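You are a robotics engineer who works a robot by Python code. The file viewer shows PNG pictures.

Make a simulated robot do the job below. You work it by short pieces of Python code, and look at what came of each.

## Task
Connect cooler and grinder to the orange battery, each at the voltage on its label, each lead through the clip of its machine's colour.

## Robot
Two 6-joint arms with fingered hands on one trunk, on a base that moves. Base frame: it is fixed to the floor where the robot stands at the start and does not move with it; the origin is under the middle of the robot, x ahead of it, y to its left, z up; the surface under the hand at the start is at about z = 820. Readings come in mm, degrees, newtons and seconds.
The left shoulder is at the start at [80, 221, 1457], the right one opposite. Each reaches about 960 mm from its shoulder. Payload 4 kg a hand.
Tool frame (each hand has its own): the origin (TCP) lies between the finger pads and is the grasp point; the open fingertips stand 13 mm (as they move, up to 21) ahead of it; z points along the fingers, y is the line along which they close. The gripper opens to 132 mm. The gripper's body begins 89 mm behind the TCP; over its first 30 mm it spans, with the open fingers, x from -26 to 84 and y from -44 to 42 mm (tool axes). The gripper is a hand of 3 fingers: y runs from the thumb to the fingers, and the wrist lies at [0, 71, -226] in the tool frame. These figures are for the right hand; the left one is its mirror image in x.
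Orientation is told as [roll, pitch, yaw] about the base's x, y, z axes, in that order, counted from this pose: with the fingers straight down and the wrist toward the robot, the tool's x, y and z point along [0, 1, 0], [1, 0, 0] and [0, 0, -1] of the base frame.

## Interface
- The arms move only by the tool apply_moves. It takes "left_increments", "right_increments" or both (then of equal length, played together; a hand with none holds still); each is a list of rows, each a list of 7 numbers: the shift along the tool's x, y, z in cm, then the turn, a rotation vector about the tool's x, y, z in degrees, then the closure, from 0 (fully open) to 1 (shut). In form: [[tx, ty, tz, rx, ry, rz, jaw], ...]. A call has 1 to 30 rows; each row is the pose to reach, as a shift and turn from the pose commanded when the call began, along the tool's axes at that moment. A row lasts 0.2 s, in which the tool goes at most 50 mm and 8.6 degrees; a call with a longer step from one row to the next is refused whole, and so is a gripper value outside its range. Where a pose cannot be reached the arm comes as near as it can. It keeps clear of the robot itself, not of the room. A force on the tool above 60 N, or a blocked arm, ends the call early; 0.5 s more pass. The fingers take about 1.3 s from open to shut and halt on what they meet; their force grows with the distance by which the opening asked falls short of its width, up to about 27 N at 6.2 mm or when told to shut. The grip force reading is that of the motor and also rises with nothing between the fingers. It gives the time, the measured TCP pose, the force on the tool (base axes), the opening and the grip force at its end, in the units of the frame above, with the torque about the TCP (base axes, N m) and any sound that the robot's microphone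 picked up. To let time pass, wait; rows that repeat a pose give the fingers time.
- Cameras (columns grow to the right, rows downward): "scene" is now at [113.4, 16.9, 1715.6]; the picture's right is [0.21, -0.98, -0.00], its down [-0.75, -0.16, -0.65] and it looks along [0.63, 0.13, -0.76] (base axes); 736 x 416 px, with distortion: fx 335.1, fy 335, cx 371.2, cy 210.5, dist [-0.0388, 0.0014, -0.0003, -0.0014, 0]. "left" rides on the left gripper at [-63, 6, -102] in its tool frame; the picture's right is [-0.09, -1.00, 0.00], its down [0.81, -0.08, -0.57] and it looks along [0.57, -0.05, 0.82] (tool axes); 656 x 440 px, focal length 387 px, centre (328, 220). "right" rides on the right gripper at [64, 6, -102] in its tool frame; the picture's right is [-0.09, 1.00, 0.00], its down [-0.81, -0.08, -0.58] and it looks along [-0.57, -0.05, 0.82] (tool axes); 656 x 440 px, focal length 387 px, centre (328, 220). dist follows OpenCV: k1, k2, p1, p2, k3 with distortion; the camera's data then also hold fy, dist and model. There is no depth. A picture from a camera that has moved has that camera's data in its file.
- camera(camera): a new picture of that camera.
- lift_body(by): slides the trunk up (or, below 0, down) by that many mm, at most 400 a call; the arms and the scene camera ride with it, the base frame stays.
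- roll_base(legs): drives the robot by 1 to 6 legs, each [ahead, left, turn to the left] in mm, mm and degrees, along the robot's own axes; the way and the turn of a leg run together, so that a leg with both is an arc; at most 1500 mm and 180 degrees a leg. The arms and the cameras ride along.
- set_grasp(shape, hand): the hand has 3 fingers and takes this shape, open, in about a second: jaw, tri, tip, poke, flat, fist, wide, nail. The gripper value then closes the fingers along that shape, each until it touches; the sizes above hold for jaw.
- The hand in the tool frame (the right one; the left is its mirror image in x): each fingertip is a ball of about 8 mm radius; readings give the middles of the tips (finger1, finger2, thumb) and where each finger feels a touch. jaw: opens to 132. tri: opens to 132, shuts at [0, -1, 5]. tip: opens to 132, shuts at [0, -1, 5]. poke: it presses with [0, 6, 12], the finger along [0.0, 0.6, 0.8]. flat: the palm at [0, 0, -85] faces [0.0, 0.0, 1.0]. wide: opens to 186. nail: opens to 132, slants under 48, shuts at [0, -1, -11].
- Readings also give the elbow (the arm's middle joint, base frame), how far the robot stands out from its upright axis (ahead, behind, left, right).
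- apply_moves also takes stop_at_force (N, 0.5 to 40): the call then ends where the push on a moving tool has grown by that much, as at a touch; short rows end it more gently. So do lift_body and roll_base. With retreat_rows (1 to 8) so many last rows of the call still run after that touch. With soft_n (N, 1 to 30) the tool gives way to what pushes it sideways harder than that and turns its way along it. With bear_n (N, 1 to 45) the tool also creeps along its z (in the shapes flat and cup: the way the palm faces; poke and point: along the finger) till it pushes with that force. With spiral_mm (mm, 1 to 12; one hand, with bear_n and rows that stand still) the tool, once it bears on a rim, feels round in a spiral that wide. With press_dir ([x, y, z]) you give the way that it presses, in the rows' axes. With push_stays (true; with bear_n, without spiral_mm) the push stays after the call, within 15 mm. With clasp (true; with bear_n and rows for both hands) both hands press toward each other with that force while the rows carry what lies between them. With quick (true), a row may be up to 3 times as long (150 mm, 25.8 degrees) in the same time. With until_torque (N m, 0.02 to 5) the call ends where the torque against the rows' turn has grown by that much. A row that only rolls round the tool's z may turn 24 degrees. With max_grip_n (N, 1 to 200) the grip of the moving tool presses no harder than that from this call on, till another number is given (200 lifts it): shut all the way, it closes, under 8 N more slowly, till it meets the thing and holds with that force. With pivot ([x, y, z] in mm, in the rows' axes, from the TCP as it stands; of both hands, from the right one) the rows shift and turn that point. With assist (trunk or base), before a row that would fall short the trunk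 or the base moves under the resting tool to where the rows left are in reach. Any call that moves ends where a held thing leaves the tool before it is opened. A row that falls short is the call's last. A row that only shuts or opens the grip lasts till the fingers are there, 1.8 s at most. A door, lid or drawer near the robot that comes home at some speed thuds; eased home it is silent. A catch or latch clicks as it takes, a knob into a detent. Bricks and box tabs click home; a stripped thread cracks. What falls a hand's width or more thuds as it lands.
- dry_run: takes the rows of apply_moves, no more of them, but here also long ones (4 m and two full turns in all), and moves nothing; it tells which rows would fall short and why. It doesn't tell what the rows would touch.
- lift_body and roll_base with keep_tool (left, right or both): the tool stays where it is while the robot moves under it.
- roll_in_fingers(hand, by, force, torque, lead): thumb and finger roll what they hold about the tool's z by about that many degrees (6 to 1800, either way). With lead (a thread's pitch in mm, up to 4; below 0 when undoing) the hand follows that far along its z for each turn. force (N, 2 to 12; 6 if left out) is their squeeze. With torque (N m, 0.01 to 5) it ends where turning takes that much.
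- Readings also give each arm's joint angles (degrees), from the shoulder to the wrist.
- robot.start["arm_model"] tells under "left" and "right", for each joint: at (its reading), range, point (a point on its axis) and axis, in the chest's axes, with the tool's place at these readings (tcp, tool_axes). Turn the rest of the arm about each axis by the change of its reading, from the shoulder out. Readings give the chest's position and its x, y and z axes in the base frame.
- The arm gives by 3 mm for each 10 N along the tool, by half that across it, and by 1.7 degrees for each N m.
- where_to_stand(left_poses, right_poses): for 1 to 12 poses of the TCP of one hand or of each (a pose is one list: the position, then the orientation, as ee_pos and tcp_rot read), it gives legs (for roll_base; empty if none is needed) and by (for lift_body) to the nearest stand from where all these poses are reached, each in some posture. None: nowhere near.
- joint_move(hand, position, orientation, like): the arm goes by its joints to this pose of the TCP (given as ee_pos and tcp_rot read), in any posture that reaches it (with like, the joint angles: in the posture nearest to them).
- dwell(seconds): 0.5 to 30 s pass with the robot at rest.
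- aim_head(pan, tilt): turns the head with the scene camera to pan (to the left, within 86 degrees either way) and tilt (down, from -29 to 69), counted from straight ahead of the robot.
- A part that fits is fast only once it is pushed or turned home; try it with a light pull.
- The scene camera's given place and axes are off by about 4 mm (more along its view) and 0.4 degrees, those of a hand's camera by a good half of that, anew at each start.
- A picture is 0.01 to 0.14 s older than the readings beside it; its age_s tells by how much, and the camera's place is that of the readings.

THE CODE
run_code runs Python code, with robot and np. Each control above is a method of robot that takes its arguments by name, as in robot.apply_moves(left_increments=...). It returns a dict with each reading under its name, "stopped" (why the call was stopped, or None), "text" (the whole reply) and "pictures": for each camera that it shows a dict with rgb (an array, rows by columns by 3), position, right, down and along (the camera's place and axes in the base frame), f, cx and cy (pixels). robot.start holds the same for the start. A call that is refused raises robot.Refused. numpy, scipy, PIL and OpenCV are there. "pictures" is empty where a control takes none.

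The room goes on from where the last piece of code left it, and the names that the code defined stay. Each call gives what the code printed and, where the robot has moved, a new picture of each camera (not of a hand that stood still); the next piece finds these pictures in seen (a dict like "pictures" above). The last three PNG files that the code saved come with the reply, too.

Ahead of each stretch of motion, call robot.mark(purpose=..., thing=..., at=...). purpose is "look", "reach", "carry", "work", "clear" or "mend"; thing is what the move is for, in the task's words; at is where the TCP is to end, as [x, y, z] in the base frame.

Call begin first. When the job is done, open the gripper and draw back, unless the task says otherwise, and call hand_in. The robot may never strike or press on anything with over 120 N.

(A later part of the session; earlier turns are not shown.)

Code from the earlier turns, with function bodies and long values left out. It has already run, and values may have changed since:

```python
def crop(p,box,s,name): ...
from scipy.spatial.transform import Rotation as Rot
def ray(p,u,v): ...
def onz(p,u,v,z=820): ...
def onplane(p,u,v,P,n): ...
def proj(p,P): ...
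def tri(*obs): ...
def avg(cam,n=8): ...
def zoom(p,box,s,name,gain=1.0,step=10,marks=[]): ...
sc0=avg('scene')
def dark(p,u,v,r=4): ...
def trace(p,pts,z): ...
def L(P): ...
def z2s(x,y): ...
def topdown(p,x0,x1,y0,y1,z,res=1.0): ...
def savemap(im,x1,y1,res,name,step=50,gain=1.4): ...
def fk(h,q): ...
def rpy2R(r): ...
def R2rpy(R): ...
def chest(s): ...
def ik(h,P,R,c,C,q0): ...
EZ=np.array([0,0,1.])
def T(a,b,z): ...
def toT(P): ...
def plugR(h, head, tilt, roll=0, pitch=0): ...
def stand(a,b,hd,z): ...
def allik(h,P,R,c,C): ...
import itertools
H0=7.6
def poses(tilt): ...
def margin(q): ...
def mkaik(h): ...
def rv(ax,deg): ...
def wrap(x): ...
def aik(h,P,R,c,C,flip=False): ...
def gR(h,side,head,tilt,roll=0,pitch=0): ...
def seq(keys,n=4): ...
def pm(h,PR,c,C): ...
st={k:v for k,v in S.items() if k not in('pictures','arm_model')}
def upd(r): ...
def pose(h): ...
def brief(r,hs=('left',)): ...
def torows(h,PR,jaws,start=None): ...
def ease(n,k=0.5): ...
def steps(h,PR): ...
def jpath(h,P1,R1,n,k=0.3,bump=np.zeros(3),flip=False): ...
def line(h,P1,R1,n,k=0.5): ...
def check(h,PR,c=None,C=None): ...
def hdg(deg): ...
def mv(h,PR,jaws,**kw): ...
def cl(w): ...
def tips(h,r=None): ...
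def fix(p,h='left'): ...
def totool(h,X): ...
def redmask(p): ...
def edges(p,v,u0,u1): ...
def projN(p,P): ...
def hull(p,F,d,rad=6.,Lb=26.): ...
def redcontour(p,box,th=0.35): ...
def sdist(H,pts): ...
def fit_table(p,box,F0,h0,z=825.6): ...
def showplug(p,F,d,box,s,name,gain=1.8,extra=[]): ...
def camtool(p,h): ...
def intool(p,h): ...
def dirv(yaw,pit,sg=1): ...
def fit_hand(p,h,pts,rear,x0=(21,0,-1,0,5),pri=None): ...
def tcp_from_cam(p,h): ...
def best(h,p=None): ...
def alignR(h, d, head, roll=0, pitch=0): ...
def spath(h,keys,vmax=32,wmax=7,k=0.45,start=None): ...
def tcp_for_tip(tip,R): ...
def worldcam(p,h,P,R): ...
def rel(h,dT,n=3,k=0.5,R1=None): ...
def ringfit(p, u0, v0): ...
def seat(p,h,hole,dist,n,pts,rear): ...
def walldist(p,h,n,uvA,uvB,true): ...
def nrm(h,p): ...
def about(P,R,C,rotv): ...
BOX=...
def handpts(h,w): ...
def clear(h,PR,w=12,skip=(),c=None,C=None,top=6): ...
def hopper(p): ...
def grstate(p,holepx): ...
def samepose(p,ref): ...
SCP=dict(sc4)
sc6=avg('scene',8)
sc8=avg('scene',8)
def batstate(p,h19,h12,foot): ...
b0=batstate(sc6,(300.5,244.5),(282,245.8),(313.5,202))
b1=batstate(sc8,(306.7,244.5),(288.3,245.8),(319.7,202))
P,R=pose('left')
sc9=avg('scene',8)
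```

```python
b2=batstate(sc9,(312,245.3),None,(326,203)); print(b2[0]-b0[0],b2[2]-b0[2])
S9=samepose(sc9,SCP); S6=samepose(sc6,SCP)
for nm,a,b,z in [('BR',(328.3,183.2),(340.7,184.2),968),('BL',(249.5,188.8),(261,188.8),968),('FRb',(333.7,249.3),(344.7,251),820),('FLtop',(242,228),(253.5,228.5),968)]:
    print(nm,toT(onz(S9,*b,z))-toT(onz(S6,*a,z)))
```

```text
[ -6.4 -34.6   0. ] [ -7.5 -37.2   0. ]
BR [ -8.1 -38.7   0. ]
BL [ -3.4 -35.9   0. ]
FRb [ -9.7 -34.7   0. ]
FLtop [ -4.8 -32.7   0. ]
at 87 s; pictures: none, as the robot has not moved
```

```python
P,R=pose('left')
r=mv('left',[(P+T(-2.5*s,-7.5*s,0),R) for s in (1/3,2/3,1)],1,stop_at_force=14)
sc10=avg('scene',8); S10=samepose(sc10,SCP)
b3=batstate(sc10,(314,245.5),None,(328,203.3)); print('19V hole shift',b3[0]-b0[0])
P,R=pose('left')
robot.mark(purpose='clear',thing='handle of the orange battery',at=list(P+T(0,0,-8)))
r=mv('left',[(P+T(-1*s,6*s,-24*s),R) for s in (.25,.5,.75,.95,1)],1)
```

```text
t 87.7 stopped None
left T [978.4 383.5 987.1] rot [3.0, -1.6, -162.4] F_T [  6.9  10.8 -29. ] M [-0.1, 0.01, -0.04] w 0.0 g 27.3 q [10.5, 33.5, 0.0, 72.4, -8.9, -68.0, -161.5] tips [[-11.5, -0.8, -8.6], [12.2, 1.4, -9.1], [-0.2, -1.1, -10.4]]
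   left_touch [None, [10.1, 4.7, -14.6], [-0.8, -1.4, -13.6]]
   left joints allow a turn about the tool's z of [10.0, -100.0]
19V hole shift [ -9.  -39.8   0. ]
t 89.3 stopped None
left T [977.6 383.9 979.2] rot [3.1, -1.3, -162.4] F_T [ 0.5 -0.4 -0.3] M [-0.03, 0.01, 0.03] w 0.0 g 27.3 q [10.9, 33.4, 0.0, 70.3, -8.7, -65.5, -161.5] tips [[-11.9, 1.4, -10.7], [11.7, 1.0, -11.4], [0.4, -1.3, -13.2]]
   left joints allow a turn about the tool's z of [10.0, -90.0]
at 89 s; pictures: scene, left
```

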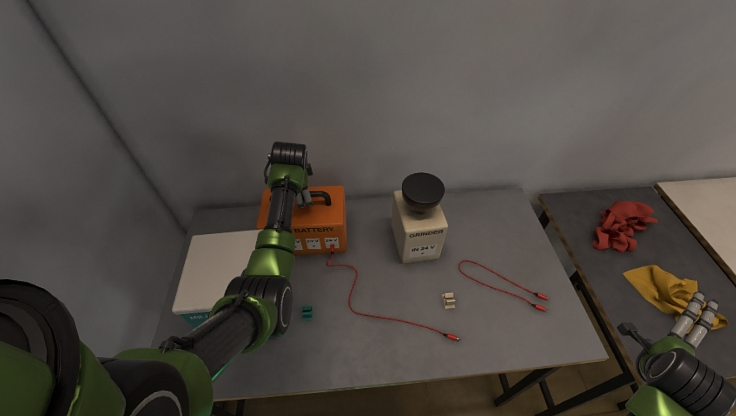

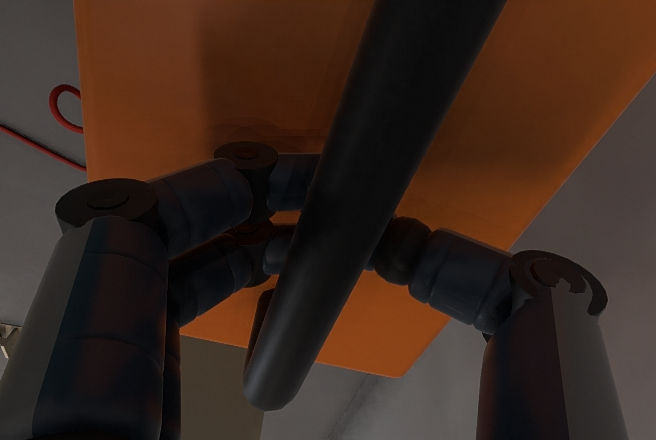

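```python
BOX['bat']=[(892,1052),(278,520),(820,970)]; BOX['handle']=[(962,984),(310,488),(970,1020)]
zoom(sc10,(425,320,475,352),20,'a.png',1.4,step=5)
pa=toT(onz(S10,443,333.3,826)); pb=toT(onz(S10,459.5,339,826)); print(pa,pb,np.degrees(np.arctan2(*(pb-pa)[1::-1])))
P,R=pose('left')
G2=T(606,15,850); R2=gR('left','rear',H0-114,5)
keys=[(P+T(-2,0,52),R),(T(905,345,1050),gR('left','rear',H0-82,4)),(T(740,170,985),gR('left','rear',H0-97,5)),(T(625,35,890),gR('left','rear',H0-111,5)),(G2,R2)]
PR=spath('left',keys,vmax=39,k=0.4); print(len(PR)); check('left',PR); clear('left',PR,38)
jaws=[cl(38)]*5+list(np.linspace(cl(38),cl(21),len(PR)-5))
d=robot.dry_run(left_increments=torows('left',PR,jaws))['text']; print(d)
if 'short' not in d:
    r=mv('left',[(P,R)]*2,cl(38))
    robot.mark(purpose='reach',thing='second plug of the long lead (grinder end)',at=list(T(606,15,820)))
    r=mv('left',PR,jaws); lr=avg('left',6); sc11=avg('scene',8)
```

```text
[604.5  25.  826. ] [585.1 -15.2 826. ] -115.83267435522654
20
steps [39.5  2.7] margins [10, 9, 9, 10, 11, 12, 13, 14, 16, 18, 20, 21, 23, 26, 28, 30, 32, 33, 35, 36] qend [ -43.     9.9    0.    83.2  -22.4  -59.  -136.1]
clearance [((1.1, 'fd', 0), 'handle'), ((31.9, 'fd', 19), 'table'), ((38.3, 'fd', 0), 'bat'), ((39.4, 'tm', 19), 'clipC'), ((46.8, 'tm', 12), 'gr'), ((64.3, 'tm', 11), 'hop')]
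every row is in reach
left fingertips at the last pose, as now bent (base frame): [[600.0, 107.0, 860.0], [592.0, 84.0, 862.0], [600.0, 95.0, 863.0]]
t 92.6 stopped None
left T [977.5 383.9 978.9] rot [3.1, -1.3, -162.4] F_T [-0.6  0.4  0.1] M [-0.01, 0.01, 0.0] w 38.5 g 0.0 q [10.9, 33.4, 0.0, 70.3, -8.7, -65.6, -161.5] tips [[-12.4, 27.2, -10.7], [11.7, 27.1, -11.0], [-0.1, -28.0, -11.7]]
   left_mean force [-0.05, 0.09, 0.08]
   right_mean force [-0.06, -0.15, 0.09]
   left joints allow a turn about the tool's z of [10.0, -90.0]
t 97.9 stopped None
left T [605.5  14.2 849.1] rot [4.7, 0.0, 163.6] F_T [-0.9  0.1  0.3] M [-0.01, 0.0, 0.0] w 21.6 g 0.2 q [-43.6, 9.6, 0.0, 83.7, -23.0, -59.5, -135.6] tips [[-11.7, 18.4, -11.5], [12.3, 19.2, -10.6], [0.2, -19.7, -11.3]]
   left joints allow a turn about the tool's z of [20.0, -110.0]
at 98 s; pictures: scene, left, a.png
```

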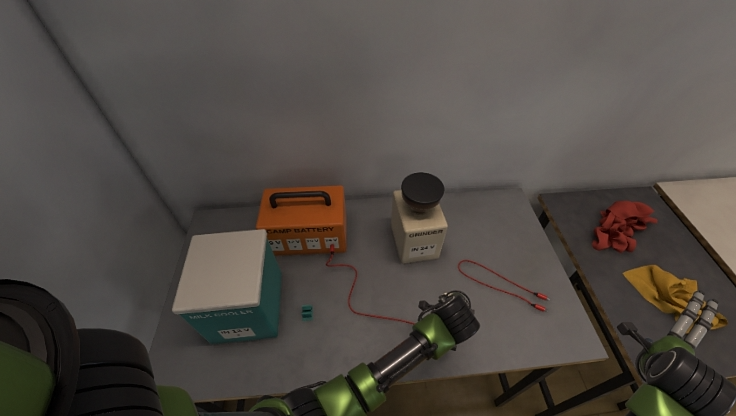

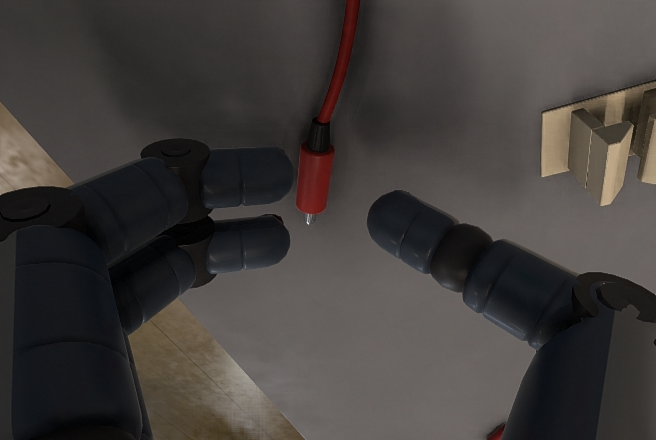

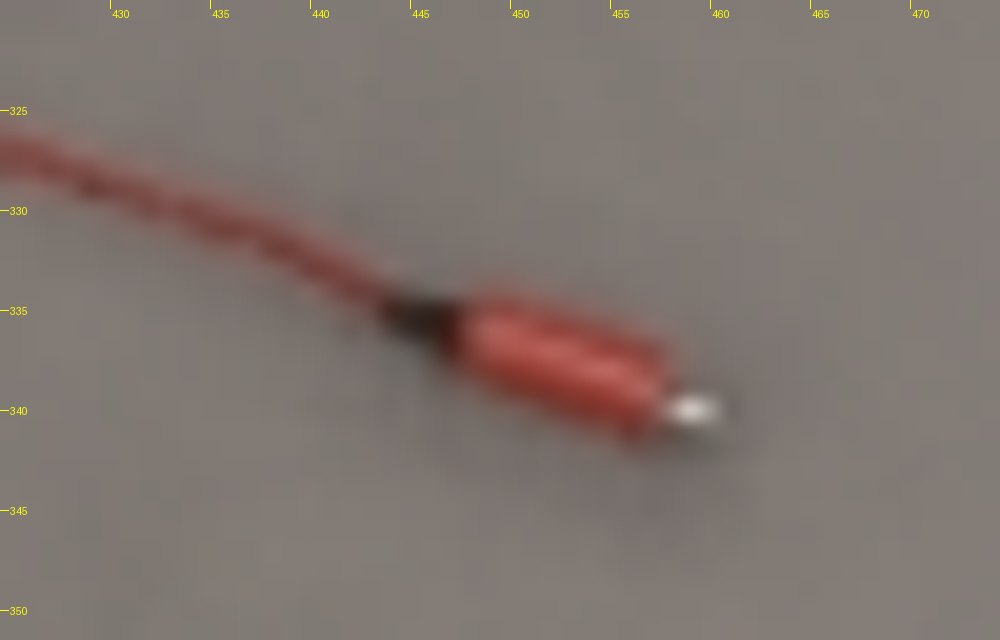

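```python
def plan_pick(h,p,box,uv,h0,tilt=5,rollup=4,back=22.3):
    Pb,Rb=best(h,p); W=worldcam(p,h,Pb,Rb); F,hd_,e=fit_table(W,box,onz(W,*uv,825.6),h0); print('plug front',toT(F),'heading',hd_-H0,'res',e)
    showplug(W,F,hdg(hd_),(box[0]-20,box[1]-35,box[2]+20,box[3]+25),7,'a.png')
    sg=1 if h=='left' else -1
    Rg=gR(h,'rear',hd_-3*sg,tilt); Ra=Rg@Rot.from_euler('x',rollup,degrees=True).as_matrix()
    if Ra[2,1]<0: Ra=Rg@Rot.from_euler('x',-rollup,degrees=True).as_matrix()
    Pg=F-hdg(hd_)*back-Ra@np.array([0,0,-7.5])+(pose(h)[0]-Pb)
    return Pg,Ra
Pg,Ra=plan_pick('left',lr,(292,138,340,218),(311,205),H0-114); print(toT(Pg))
Pa=Pg.copy(); Pa[2]=829; Pe=Pg.copy(); Pe[2]=812
PR=line('left',Pa,Ra,3,0)+[(Pa+(Pe-Pa)*s,Ra) for s in np.linspace(0,1,7)[1:]]
robot.mark(purpose='reach',thing='second plug of the long lead (grinder end)',at=[Pg[0],Pg[1],819])
r=mv('left',PR,cl(21),stop_at_force=4)
ls=avg('left',4); zoom(ls,(200,120,440,300),6,'b.png',2.0,step=20)
```

```text
plug front [591.3  -3.5 825.6] heading -115.8105597562723 res 0.41039750953896004
[600.7  15.9 817.1]
t 100.5 stopped stopped in row 9 (left hand): the force on the tool changed by as much as was asked; the commanded pose now lies on the row's line, as far along as the tool got
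left T [601.8  14.4 820.4] rot [5.2, -3.8, 158.6] F_T [-0.4  0.9  2.4] M [-0.01, -0.02, 0.01] w 21.7 g 0.0 q [-42.0, 11.3, 0.0, 77.3, -16.8, -55.5, -142.2] tips [[-11.7, 18.4, -11.5], [12.3, 19.2, -10.6], [0.2, -19.8, -12.3]]
   left_touch [None, None, [-4.7, -17.5, -1.7]]
   left joints allow a turn about the tool's z of [20.0, -320.0]
   stopped in row 9 (left hand) the force on the tool changed by as much as was asked; the commanded pose now lies on the row's line, as far along as the tool got
at 101 s; pictures: scene, left, a.png, b.png
```

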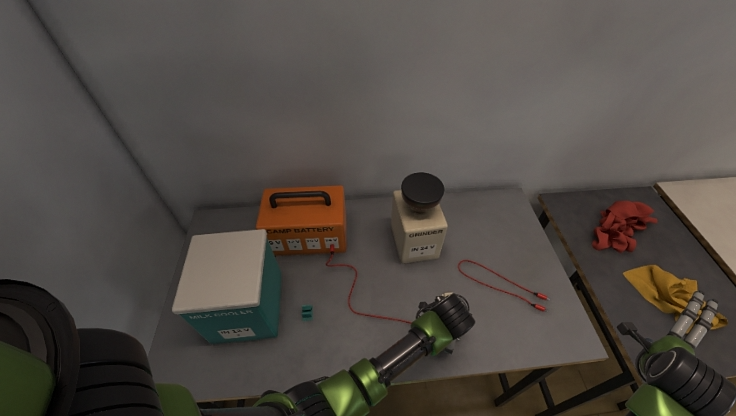

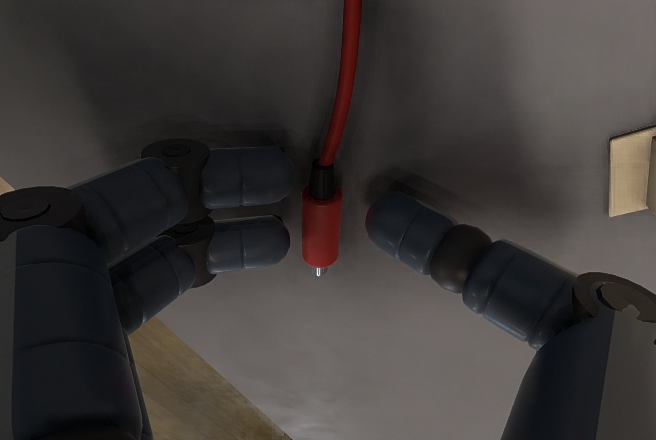

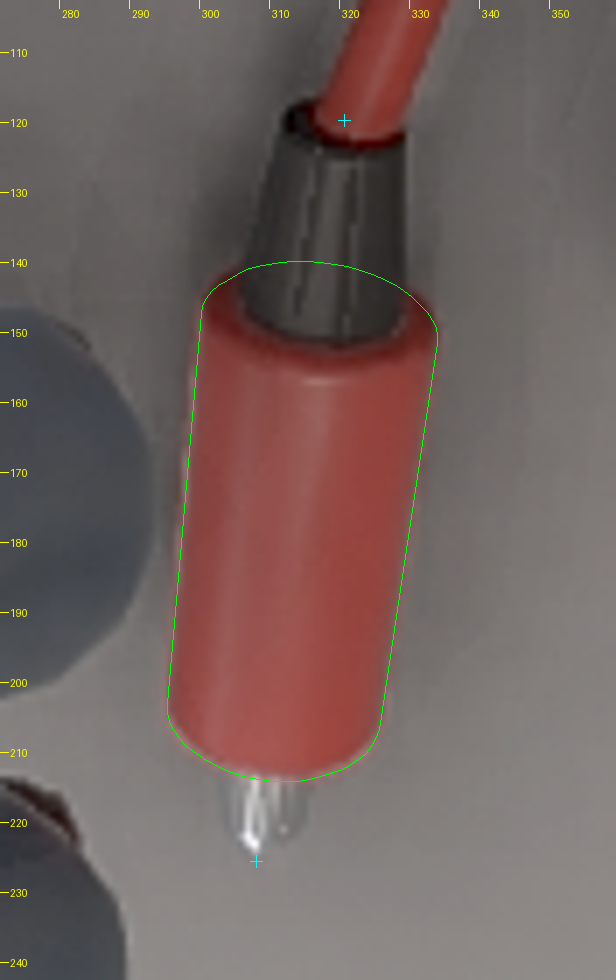

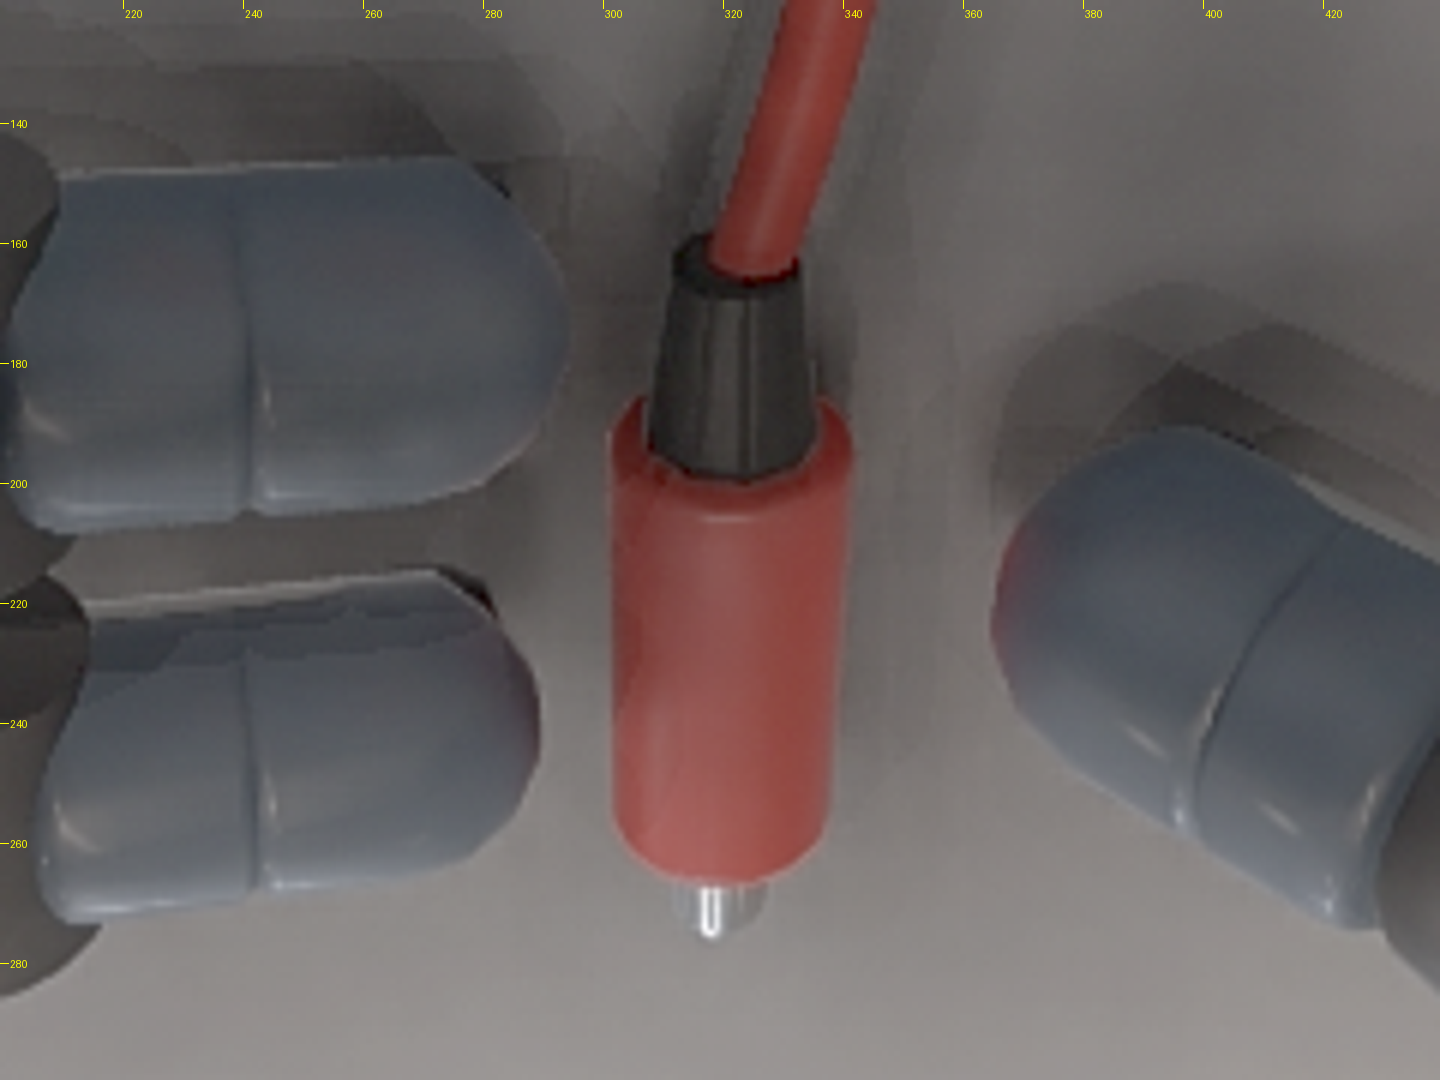

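```python
P,R=pose('left'); piv=P+R@np.array([0,-17.5,-1.7])
Rl=R@Rot.from_euler('x',3.5,degrees=True).as_matrix(); print(R[2,1],Rl[2,1])
Pl=piv-Rl@np.array([0,-17.5,-1.7])+R[:,1]*1.0-R[:,0]*0.5
robot.mark(purpose='reach',thing='second plug of the long lead (grinder end)',at=list(Pl))
rows=torows('left',[(Pl,Rl)]*7,[cl(21),cl(21),cl(15),1,1,1,1])
r=upd(robot.apply_moves(left_increments=rows,bear_n=4,max_grip_n=8)); brief(r)
ls=avg('left',4); zoom(ls,(200,120,440,300),6,'b.png',2.0,step=20)
```

```text
0.06627390040000013 0.0054866629009343425
t 103.0 stopped None
left T [601.5  15.1 818.5] rot [5.0, -0.3, 158.6] F_T [ 0.7 -1.3  4.1] M [0.01, -0.01, -0.05] w 8.0 g 8.2 q [-43.1, 9.6, 0.0, 78.5, -20.2, -52.8, -139.6] tips [[-11.8, 10.2, -11.7], [12.0, 11.2, -11.2], [0.1, -11.4, -13.6]]
   left_mean force [0.61, -0.29, 2.79]
   left_touch [[-11.6, 4.8, -10.2], [11.3, 4.4, -9.6], [-0.5, -6.5, -8.7]]
   right_mean force [0.0, -0.01, -0.12]
   left joints allow a turn about the tool's z of [20.0, -320.0]
at 103 s; pictures: scene, left, b.png
```

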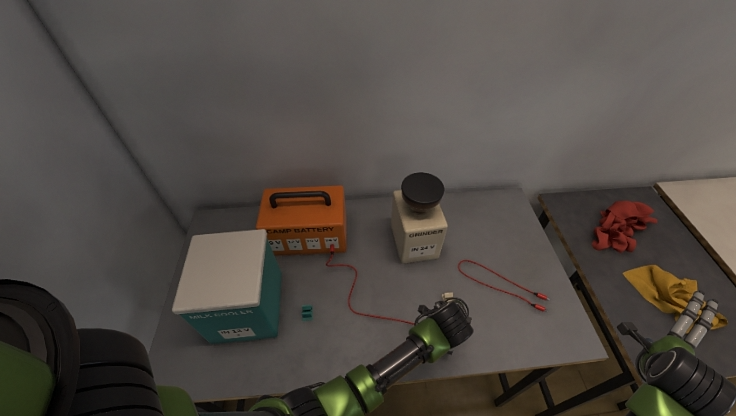

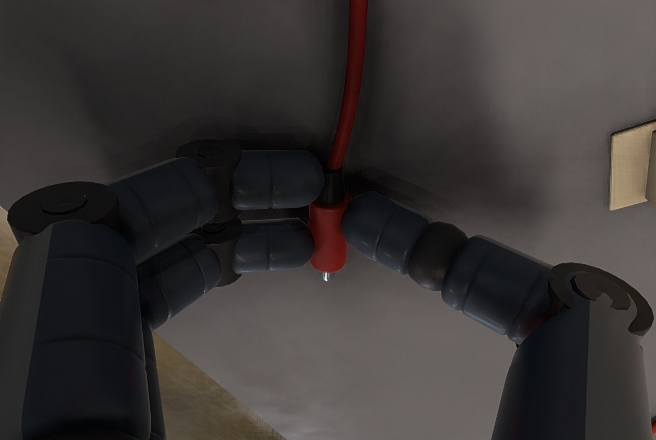

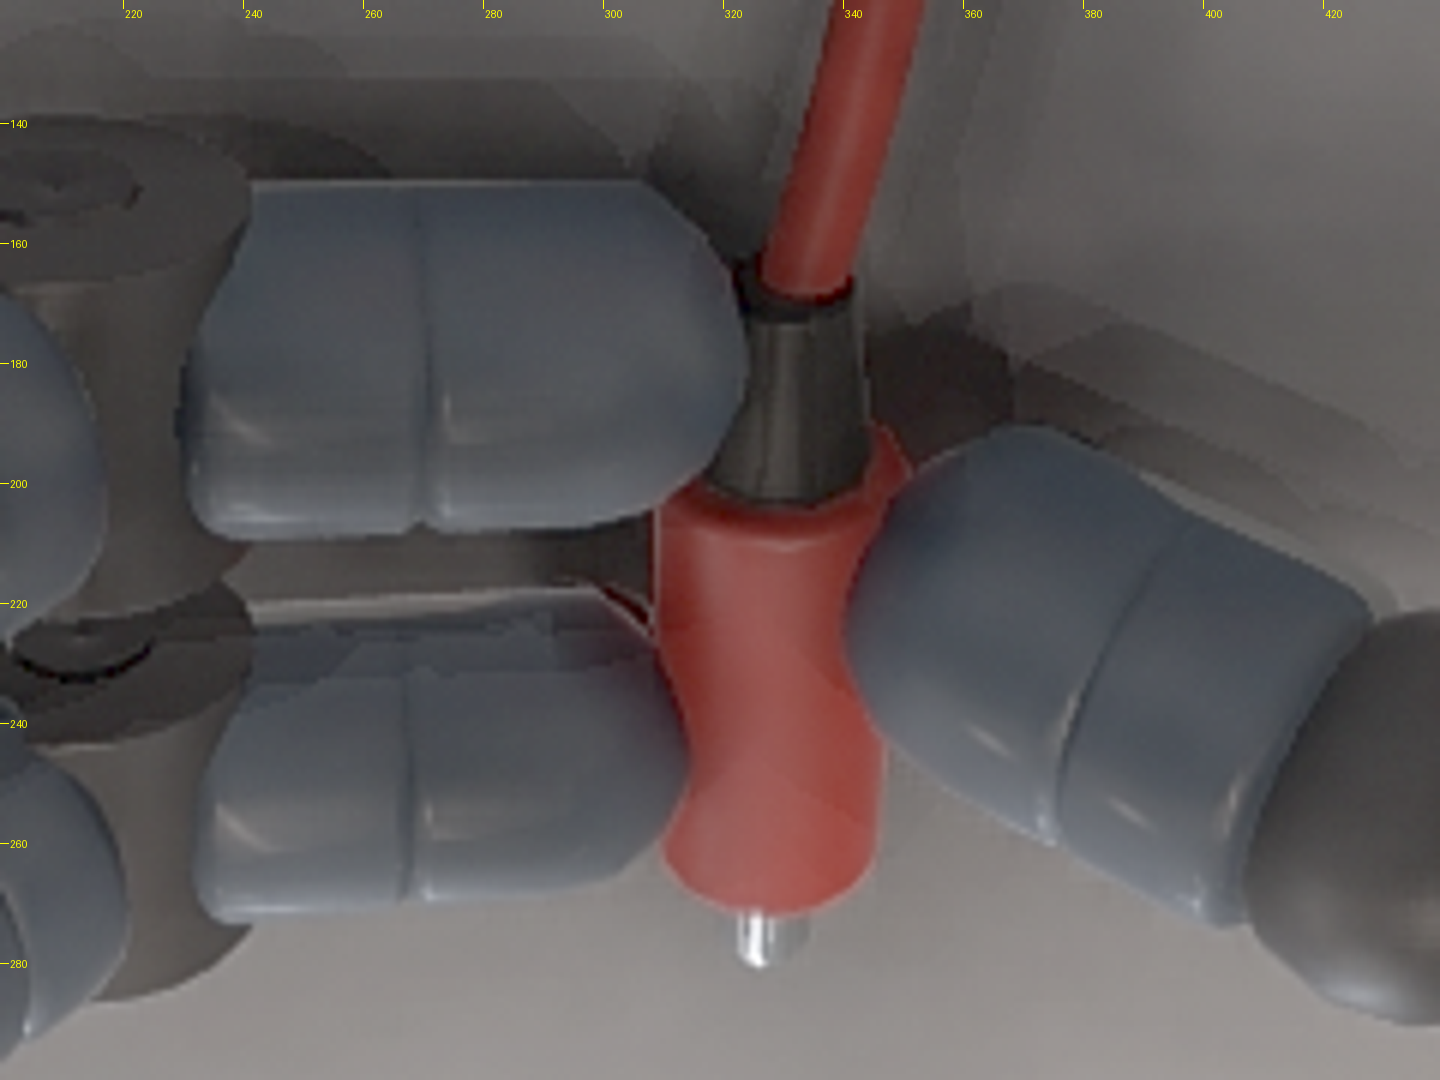

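```python
pts=[(308.5,206),(308.7,216),(308.8,224),(351.3,197),(348,192),(346.8,245),(345.6,260),(342,266.5),(335,270.5),(327,271.8),(319,270.3),(313,266.5)]
Fh,dh=fit_hand(ls,'left',pts,(331.5,166),x0=(22,-1,-5,-3,5))
P,R=pose('left')
Rc=alignR('left',dh,H0-90)
def tcp_for(Fw,R): return Fw-R@Fh
Pc=tcp_for(T(700.6,-22-24.5-Fh[0],856),Rc); print(toT(Pc))
keys=[(P+T(0,-1,14),R),(P+T(14,-14,34),alignR('left',dh,H0-110)),(T(670,-42,858),alignR('left',dh,H0-96)),(Pc,Rc)]
PR=spath('left',keys,vmax=16); print(len(PR)); check('left',PR); clear('left',PR[3:],8)
robot.mark(purpose='carry',thing='long lead through the cream clip',at=list(Pc))
r=mv('left',PR,1,max_grip_n=10)
lt=avg('left',6); zoom(lt,(220,0,440,290),4.5,'a.png',1.8,step=20)
```

```text
fit [19.35, -1.37, -5.94, -3.28, 7.16] res [-0.3 -0.1  0.  -0.4 -0.2  0.1 -0.1  0.   0.1 -0.  -0.1  0.   0.1 -0.3
  0.7 -0.3]
[700.3 -47.3 847.7]
12
steps [16.   3.7] margins [31, 31, 33, 37, 41, 45, 48, 51, 47, 41, 35, 30] qend [ -39.5   29.8    0.    53.   -33.7  -56.5 -111.4]
clearance [((9.5, 'fd', 8), 'clipC'), ((29.0, 'fd', 8), 'table'), ((68.9, 'tm', 8), 'gr'), ((117.6, 'tp', 8), 'hop'), ((209.1, 'forearm', 1), 'cool'), ((290.5, 'cam', 8), 'bat')]
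t 105.9 stopped None
left T [699.  -46.4 844.6] rot [7.0, -0.1, -175.7] F_T [-0.5  0.1 -1. ] M [0.0, 0.0, -0.03] w 6.4 g 9.9 q [-39.9, 28.8, 0.0, 54.9, -33.5, -57.5, -111.7] tips [[-11.8, 10.2, -11.7], [12.0, 11.2, -11.2], [0.1, -11.4, -13.6]]
   left_touch [[-11.2, 3.3, -10.0], [10.8, 4.6, -9.1], [-0.4, -6.1, -9.8]]
   left joints allow a turn about the tool's z of [40.0, -50.0]
at 106 s; pictures: scene, left, a.png
```

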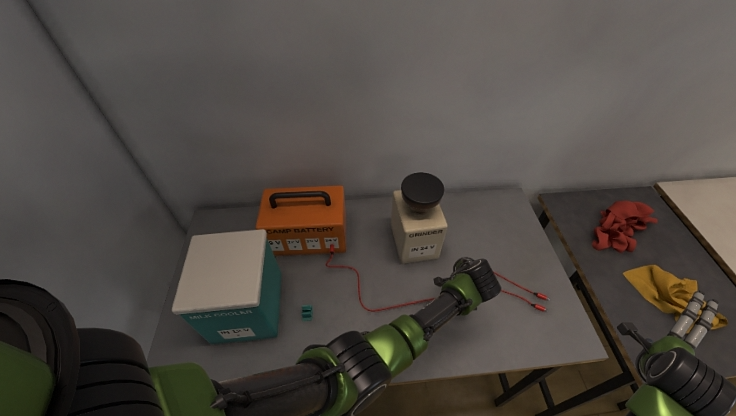

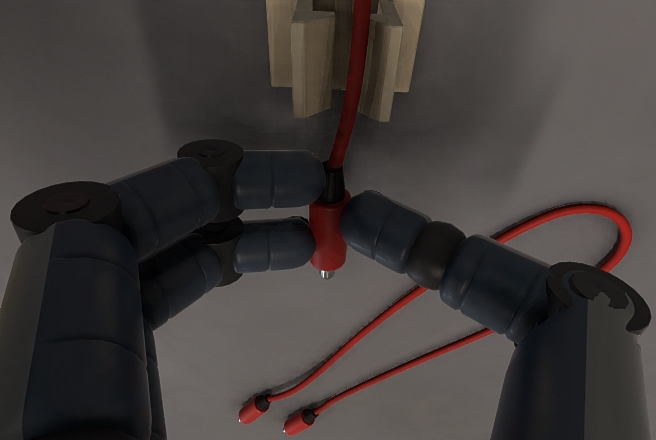

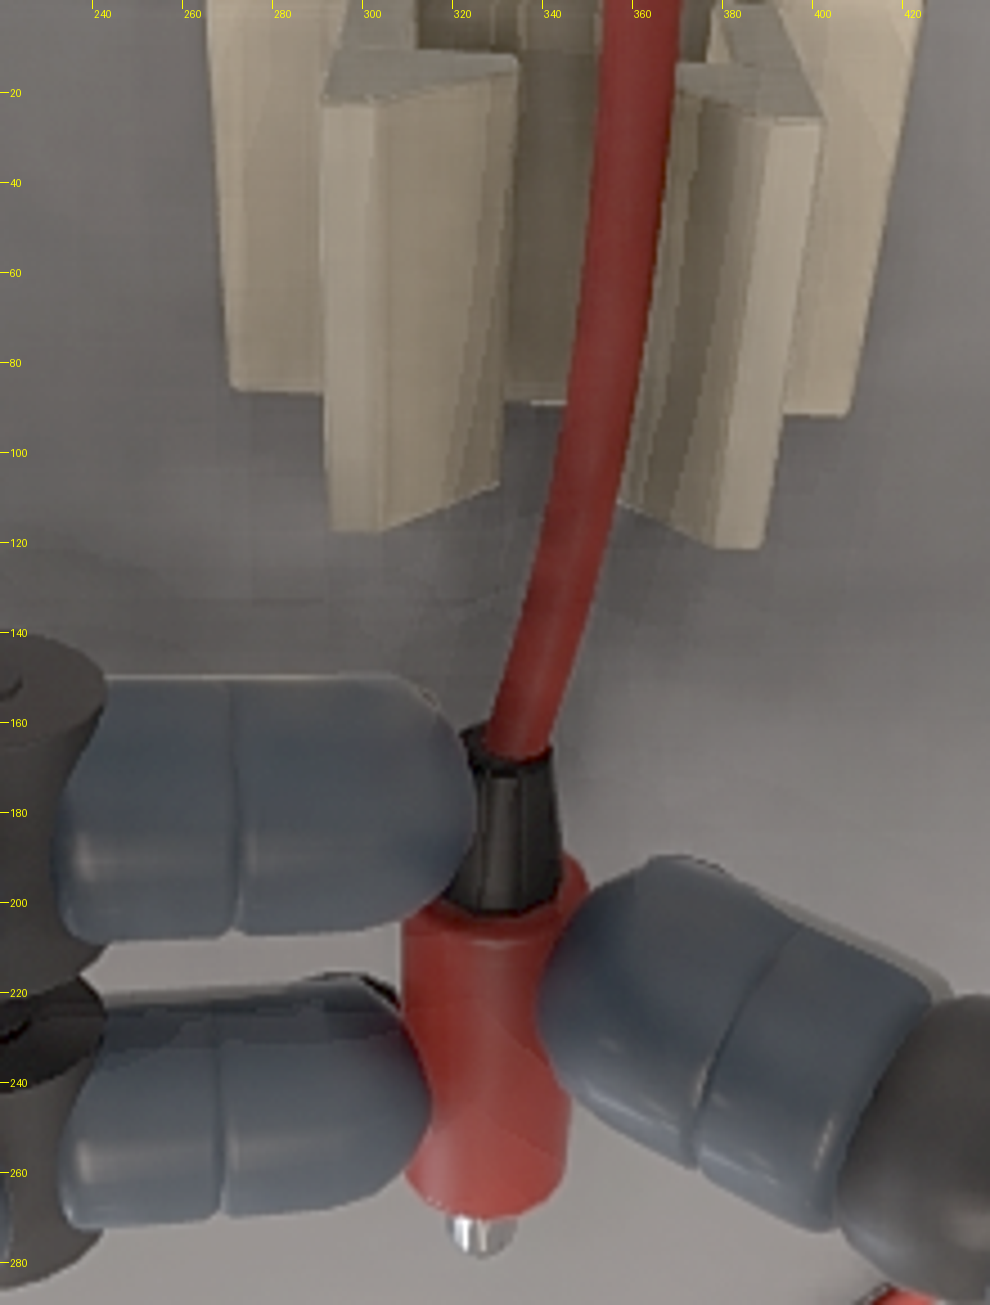

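```python
Pb,Rb=best('left',lt); W=worldcam(lt,'left',Pb,Rb); print('tcp',toT(Pb))
print('base',[toT(onz(W,*q,821.5)) for q in [(270.5,86),(408,92)]],'top',[toT(onz(W,*q,842.5)) for q in [(293,117.5),(388.5,121.5),(291,21.5),(402,25.5)]],'throat',[toT(onz(W,*q,836)) for q in [(330.5,107),(356.5,110.5),(334.5,16)]])
print('cord',[toT(onz(W,*q,z)) for q,z in [((335,160),849),((348.5,108),847),((357,60),845),((361.5,17),843)]])
P,R=pose('left')
robot.mark(purpose='work',thing='long lead laid into the cream clip',at=list(P+T(-2,0,-22)))
r=mv('left',[(P+T(*d),R) for d in [(-1.2,0,-3),(-2.2,0,-8),(-2.2,0,-13),(-1.8,0,-17.5),(-1.5,0,-20.5),(-1.5,0,-22)]],1,stop_at_force=4)
lu=avg('left',6); zoom(lu,(220,0,440,290),4.5,'a.png',2.0,step=20)
```

```text
tcp [698.9 -46.2 845.8]
base [array([679.6, -21.2, 821.5]), array([722.9, -21.5, 821.5])] top [array([688.4, -20.8, 842.5]), array([714.5, -21. , 842.5]), array([688.6,   3.3, 842.5]), array([714.2,   3.4, 842.5])] throat [array([698.5, -20.5, 836. ]), array([706. , -21.3, 836. ]), array([698.6,   3.2, 836. ])]
cord [array([700.2, -29.8, 849. ]), array([703. , -15.3, 847. ]), array([704.3,  -3.9, 845. ]), array([704.7,   5. , 843. ])]
t 107.5 stopped None
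left T [698. -47. 823.] rot [7.1, 0.0, -175.8] F_T [ 0.1  0.8 -0.1] M [0.0, -0.01, -0.03] w 6.4 g 9.8 q [-40.1, 30.3, 0.0, 48.5, -35.5, -53.6, -108.2] tips [[-11.8, 10.2, -11.7], [12.0, 11.2, -11.2], [0.1, -11.4, -13.6]]
   left_touch [[-11.3, 3.7, -10.0], [11.1, 4.9, -8.9], [-0.4, -6.0, -9.6]]
   left joints allow a turn about the tool's z of [40.0, -40.0]
at 108 s; pictures: scene, left, a.png
```

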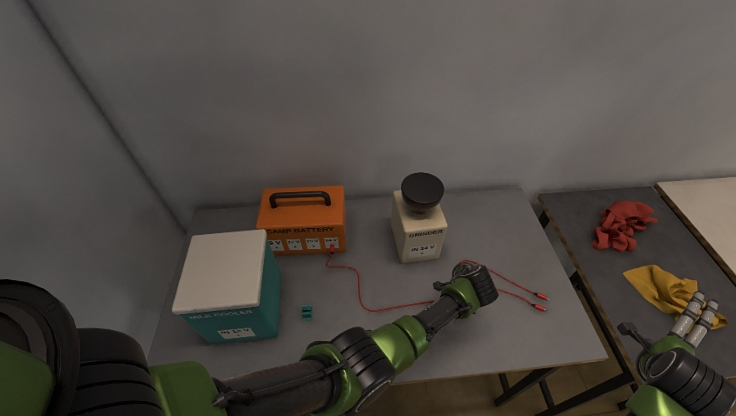

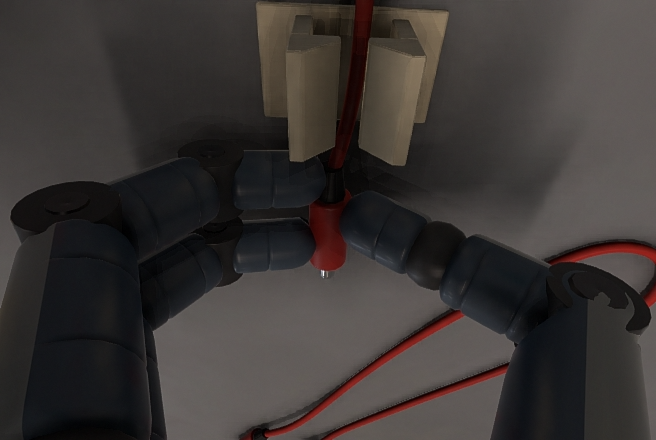

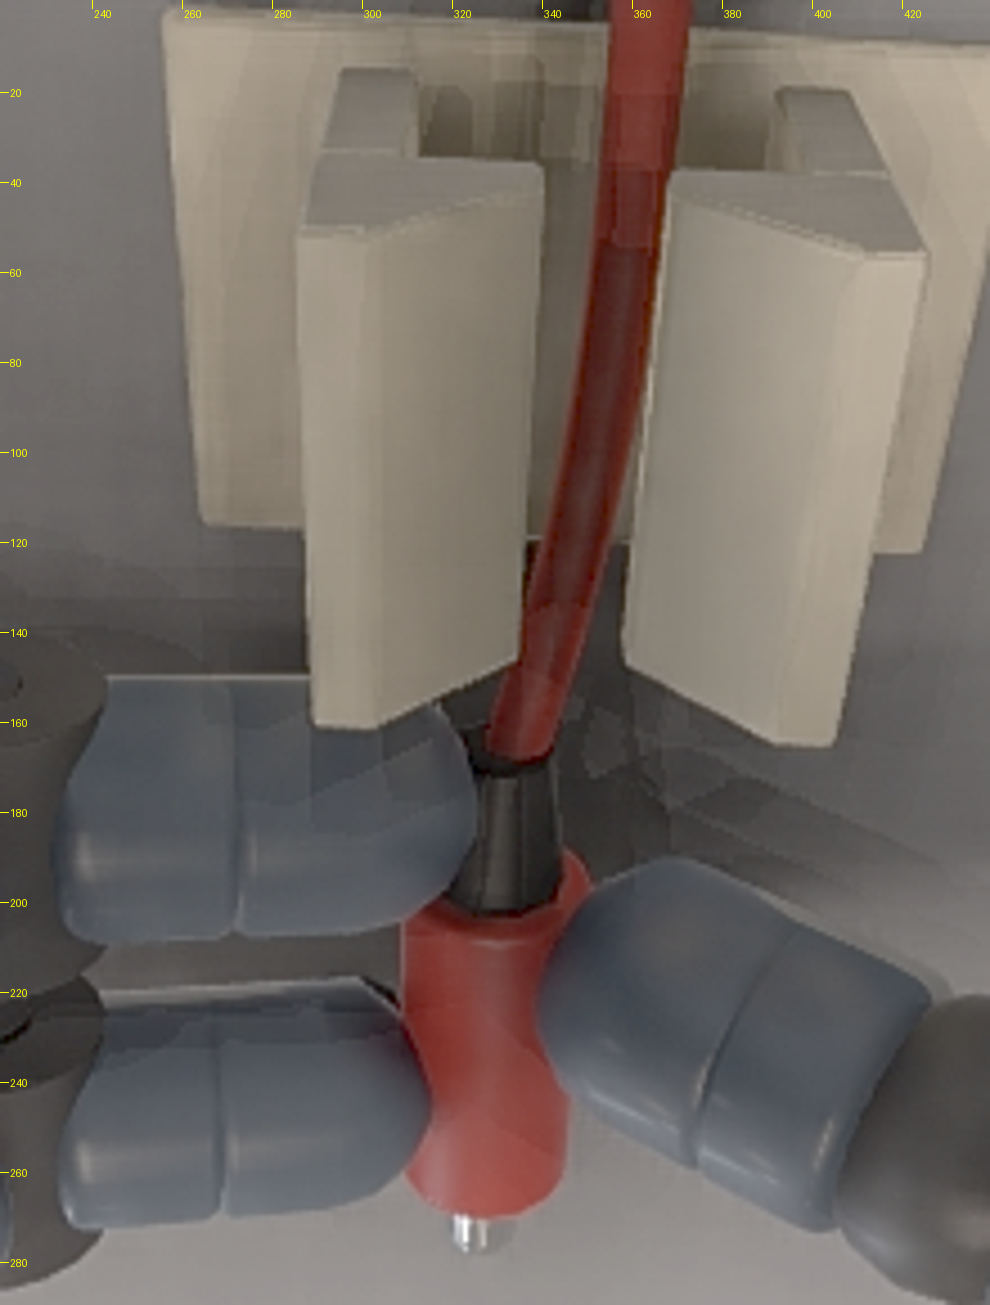

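```python
def key_rear(a,b,z,hd,h='left',roll=0,pitch=0):
    Rk=alignR(h,dh,H0+hd,roll,pitch); return (T(a,b,z)-Rk@(Fh-dh*36.5),Rk)
P,R=pose('left'); print(toT(P+R@(Fh-dh*36.5)))
keys=[key_rear(702,-68,831,-87),key_rear(720,-106,836,-70),key_rear(756,-128,845,-47)]
PR=spath('left',keys,vmax=11,wmax=5,k=0.3); print(len(PR)); check('left',PR); clear('left',PR[2:],8)
robot.mark(purpose='work',thing='long lead drawn through the cream clip',at=list(PR[-1][0]))
r=mv('left',PR,1,stop_at_force=4)
sc12=avg('scene',8); zoom(sc12,(320,230,520,340),7,'a.png',1.4,step=10)
```

```text
[698.4 -29.  831.3]
14
steps [11.9  5. ] margins [19, 15, 10, 5, -2, -9, -18, -26, -33, -41, -48, -54, -60, -64] qend [-41.8  55.1   0.   12.1 -43.  -73.3 -63.4]
clearance [((4.0, 'fd', 1), 'table'), ((27.3, 'fd', 0), 'clipC'), ((75.2, 'tm', 11), 'gr'), ((119.6, 'flange', 11), 'hop'), ((253.4, 'forearm', 0), 'cool'), ((311.9, 'cam', 0), 'bat')]
t 109.9 stopped None
left T [706.3 -91.3 823.9] rot [7.1, 0.6, -171.2] F_T [-0.6 -1.2  0.5] M [-0.04, -0.01, -0.03] w 6.4 g 10.2 q [-42.3, 46.9, 0.0, 18.0, -45.5, -47.0, -89.7] tips [[-11.8, 10.2, -11.7], [12.0, 11.2, -11.2], [0.1, -11.4, -13.6]]
   left_touch [[-10.5, 4.9, -10.3], [11.0, 5.0, -9.1], [-0.7, -6.4, -10.0]]
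   left hand out of reach, approached as far as the arm can row 6 (row 6: the arm is stretched; short by 12.0 mm and 4.0 degrees)
   left joints allow a turn about the tool's z of [50.0, 0.0]
at 110 s; pictures: scene, left, a.png
```

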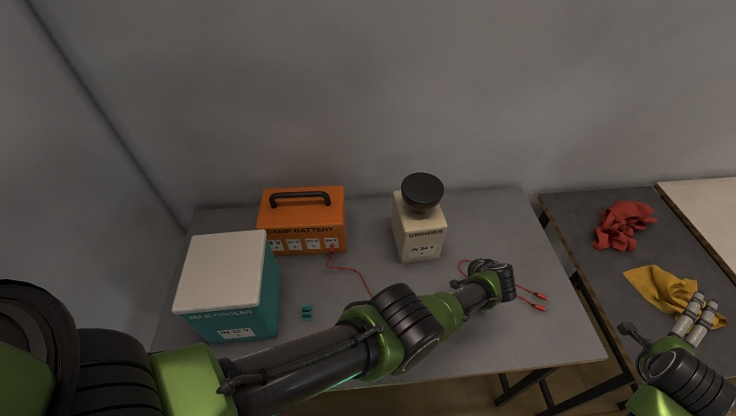

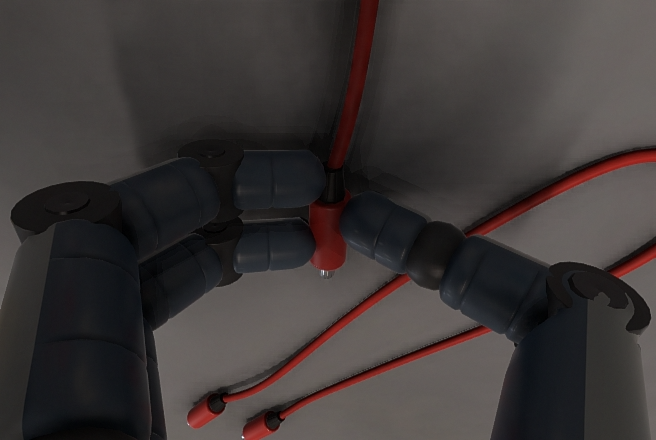

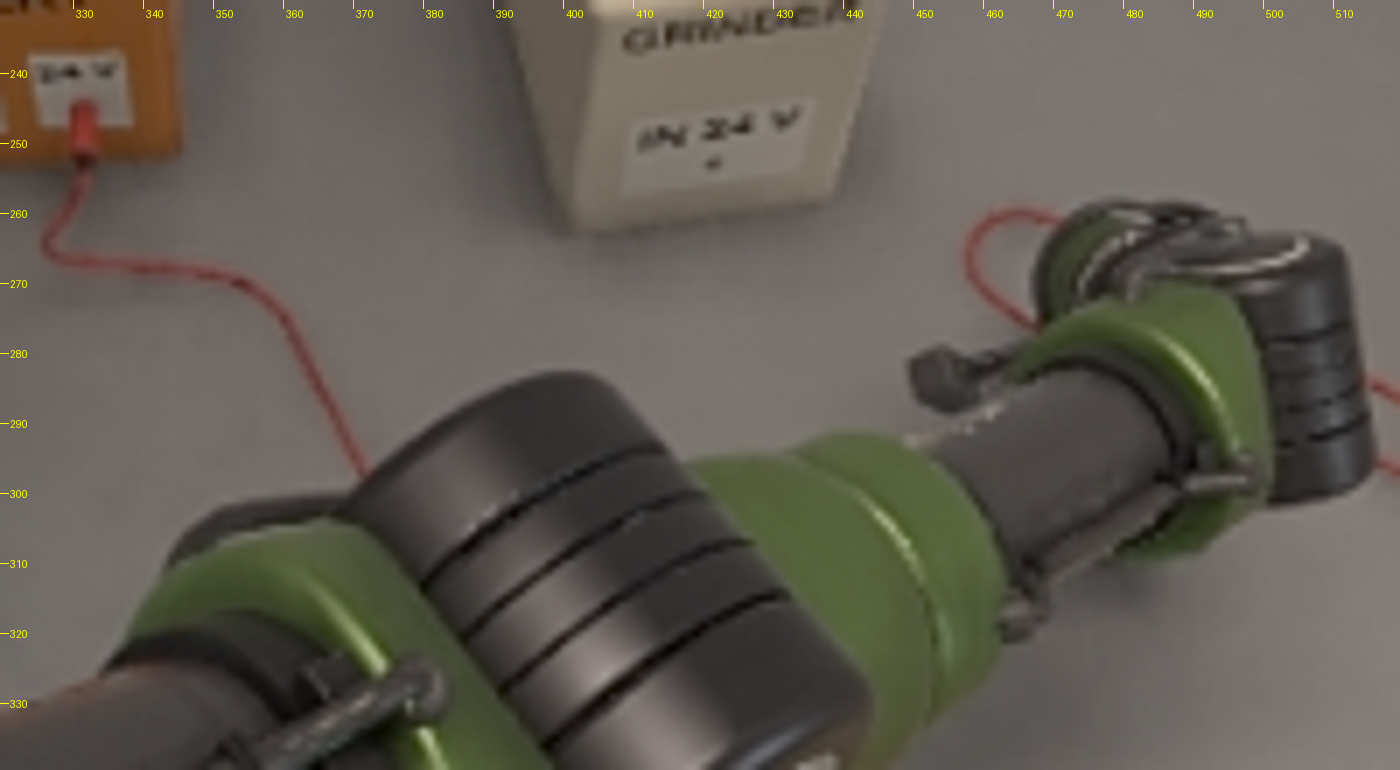

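```python
P,R=pose('left')
need={'now':(P,R),'k2':key_rear(720,-106,836,-70),'k3':key_rear(756,-128,845,-47),'k4':key_rear(785,-100,857,-18),'ins':key_rear(799,43,868.5,4.7),'ins2':(T(810,46,855),gR('left','rear',H0+2,18)),
 'pickA':(T(657,-253,819),gR('left','rear',H0-125,5)),'upA':(T(640,-253,900),gR('left','rear',H0-118,5))}
res=[]
for a,b,hd in itertools.product((150,185),range(-40,160,20),(-15,-10,-3,4)):
    c,C=stand(a,b,hd,1456); ms=[round(aik('left',p,R_,c,C)[1]) for p,R_ in need.values()]; res.append((min(ms),a,b,hd,ms))
for x in sorted(res,reverse=True)[:10]: print(x)
print(toT(onz(sc0,556,361,760)),toT(onz(sc0,556,361,820)),toT(onz(sc0,489,402,0)),toT(onz(sc0,453,381,0)),toT(onz(sc0,501,396,0)))
```

```text
(15, 185, 0, -3, [43, 51, 36, 19, 15, 19, 17, 24])
(14, 185, -20, -3, [41, 51, 40, 26, 15, 20, 14, 22])
(14, 185, -40, -15, [37, 50, 37, 21, 14, 20, 14, 22])
(14, 150, 40, -15, [45, 50, 34, 18, 14, 18, 18, 26])
(14, 150, 20, -15, [42, 51, 39, 25, 14, 19, 16, 24])
(14, 150, 0, -10, [40, 52, 38, 20, 16, 21, 14, 22])
(14, 150, 0, -15, [40, 51, 39, 25, 15, 20, 14, 22])
(13, 185, 0, -10, [43, 49, 37, 23, 13, 18, 18, 25])
(13, 185, -20, -10, [41, 50, 37, 22, 13, 19, 15, 23])
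(13, 185, -20, -15, [40, 49, 36, 21, 13, 19, 16, 24])
[ 418.6 -484.8  760. ] [ 399.6 -454.3  820. ] [ 457.3 -513.2    0. ] [ 537.2 -354.1    0. ] [ 485.9 -572.5    0. ]
at 110 s; pictures: none, as the robot has not moved
```

```python
P,R=pose('left')
robot.mark(purpose='work',thing='long lead drawn through the cream clip',at=list(P+T(0,0,7)))
r=mv('left',[(P+T(0,1,4),R),(P+T(0,1,7),R)],1)
def leg_to(a,b,hd):
    x,y,h=st['robot x, y, heading']; tg=T(a,b,0)[:2]-np.array([x,y]); th=hd-h
    l=Rot.from_euler('z',-(h+th/2),degrees=True).as_matrix()[:2,:2]@tg; return [float(l[0]),float(l[1]),float(th)]
lg_=leg_to(175,10,-9.8); print(lg_)
r=upd(robot.roll_base(legs=[lg_],keep_tool='left')); brief(r); print(r['robot x, y, heading'])
```

```text
t 110.7 stopped None
left T [703.2 -89.7 830.1] rot [7.1, 0.6, -171.2] F_T [1.1 0.6 0.3] M [-0.02, 0.01, 0.0] w 6.4 g 10.2 q [-42.4, 42.7, 0.0, 27.7, -42.3, -51.0, -94.6] tips [[-11.8, 10.2, -11.7], [12.0, 11.2, -11.2], [0.1, -11.4, -13.6]]
   left_touch [[-10.9, 4.1, -10.3], [10.8, 4.3, -8.8], [-0.6, -5.7, -10.8]]
   left joints allow a turn about the tool's z of [50.0, 0.0]
[64.34363570767441, -245.37156508109143, 0.0]
t 116.6 stopped None
left T [706.5 -88.4 831.4] rot [7.1, 0.5, -171.5] F_T [ 0.3  0.6 -0.1] M [-0.04, 0.02, -0.03] w 6.3 g 5.5 q [-22.4, 3.3, 0.0, 88.3, -24.8, -57.8, -129.5] tips [[-11.8, 10.2, -11.7], [12.0, 11.2, -11.2], [0.1, -11.4, -13.6]]
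   left_touch [[-11.5, 4.6, -9.0], [10.6, 5.0, -7.6], [0.3, -5.3, -8.8]]
[176.2, 36.4, -10.1]
at 117 s; pictures: scene, right, left
```

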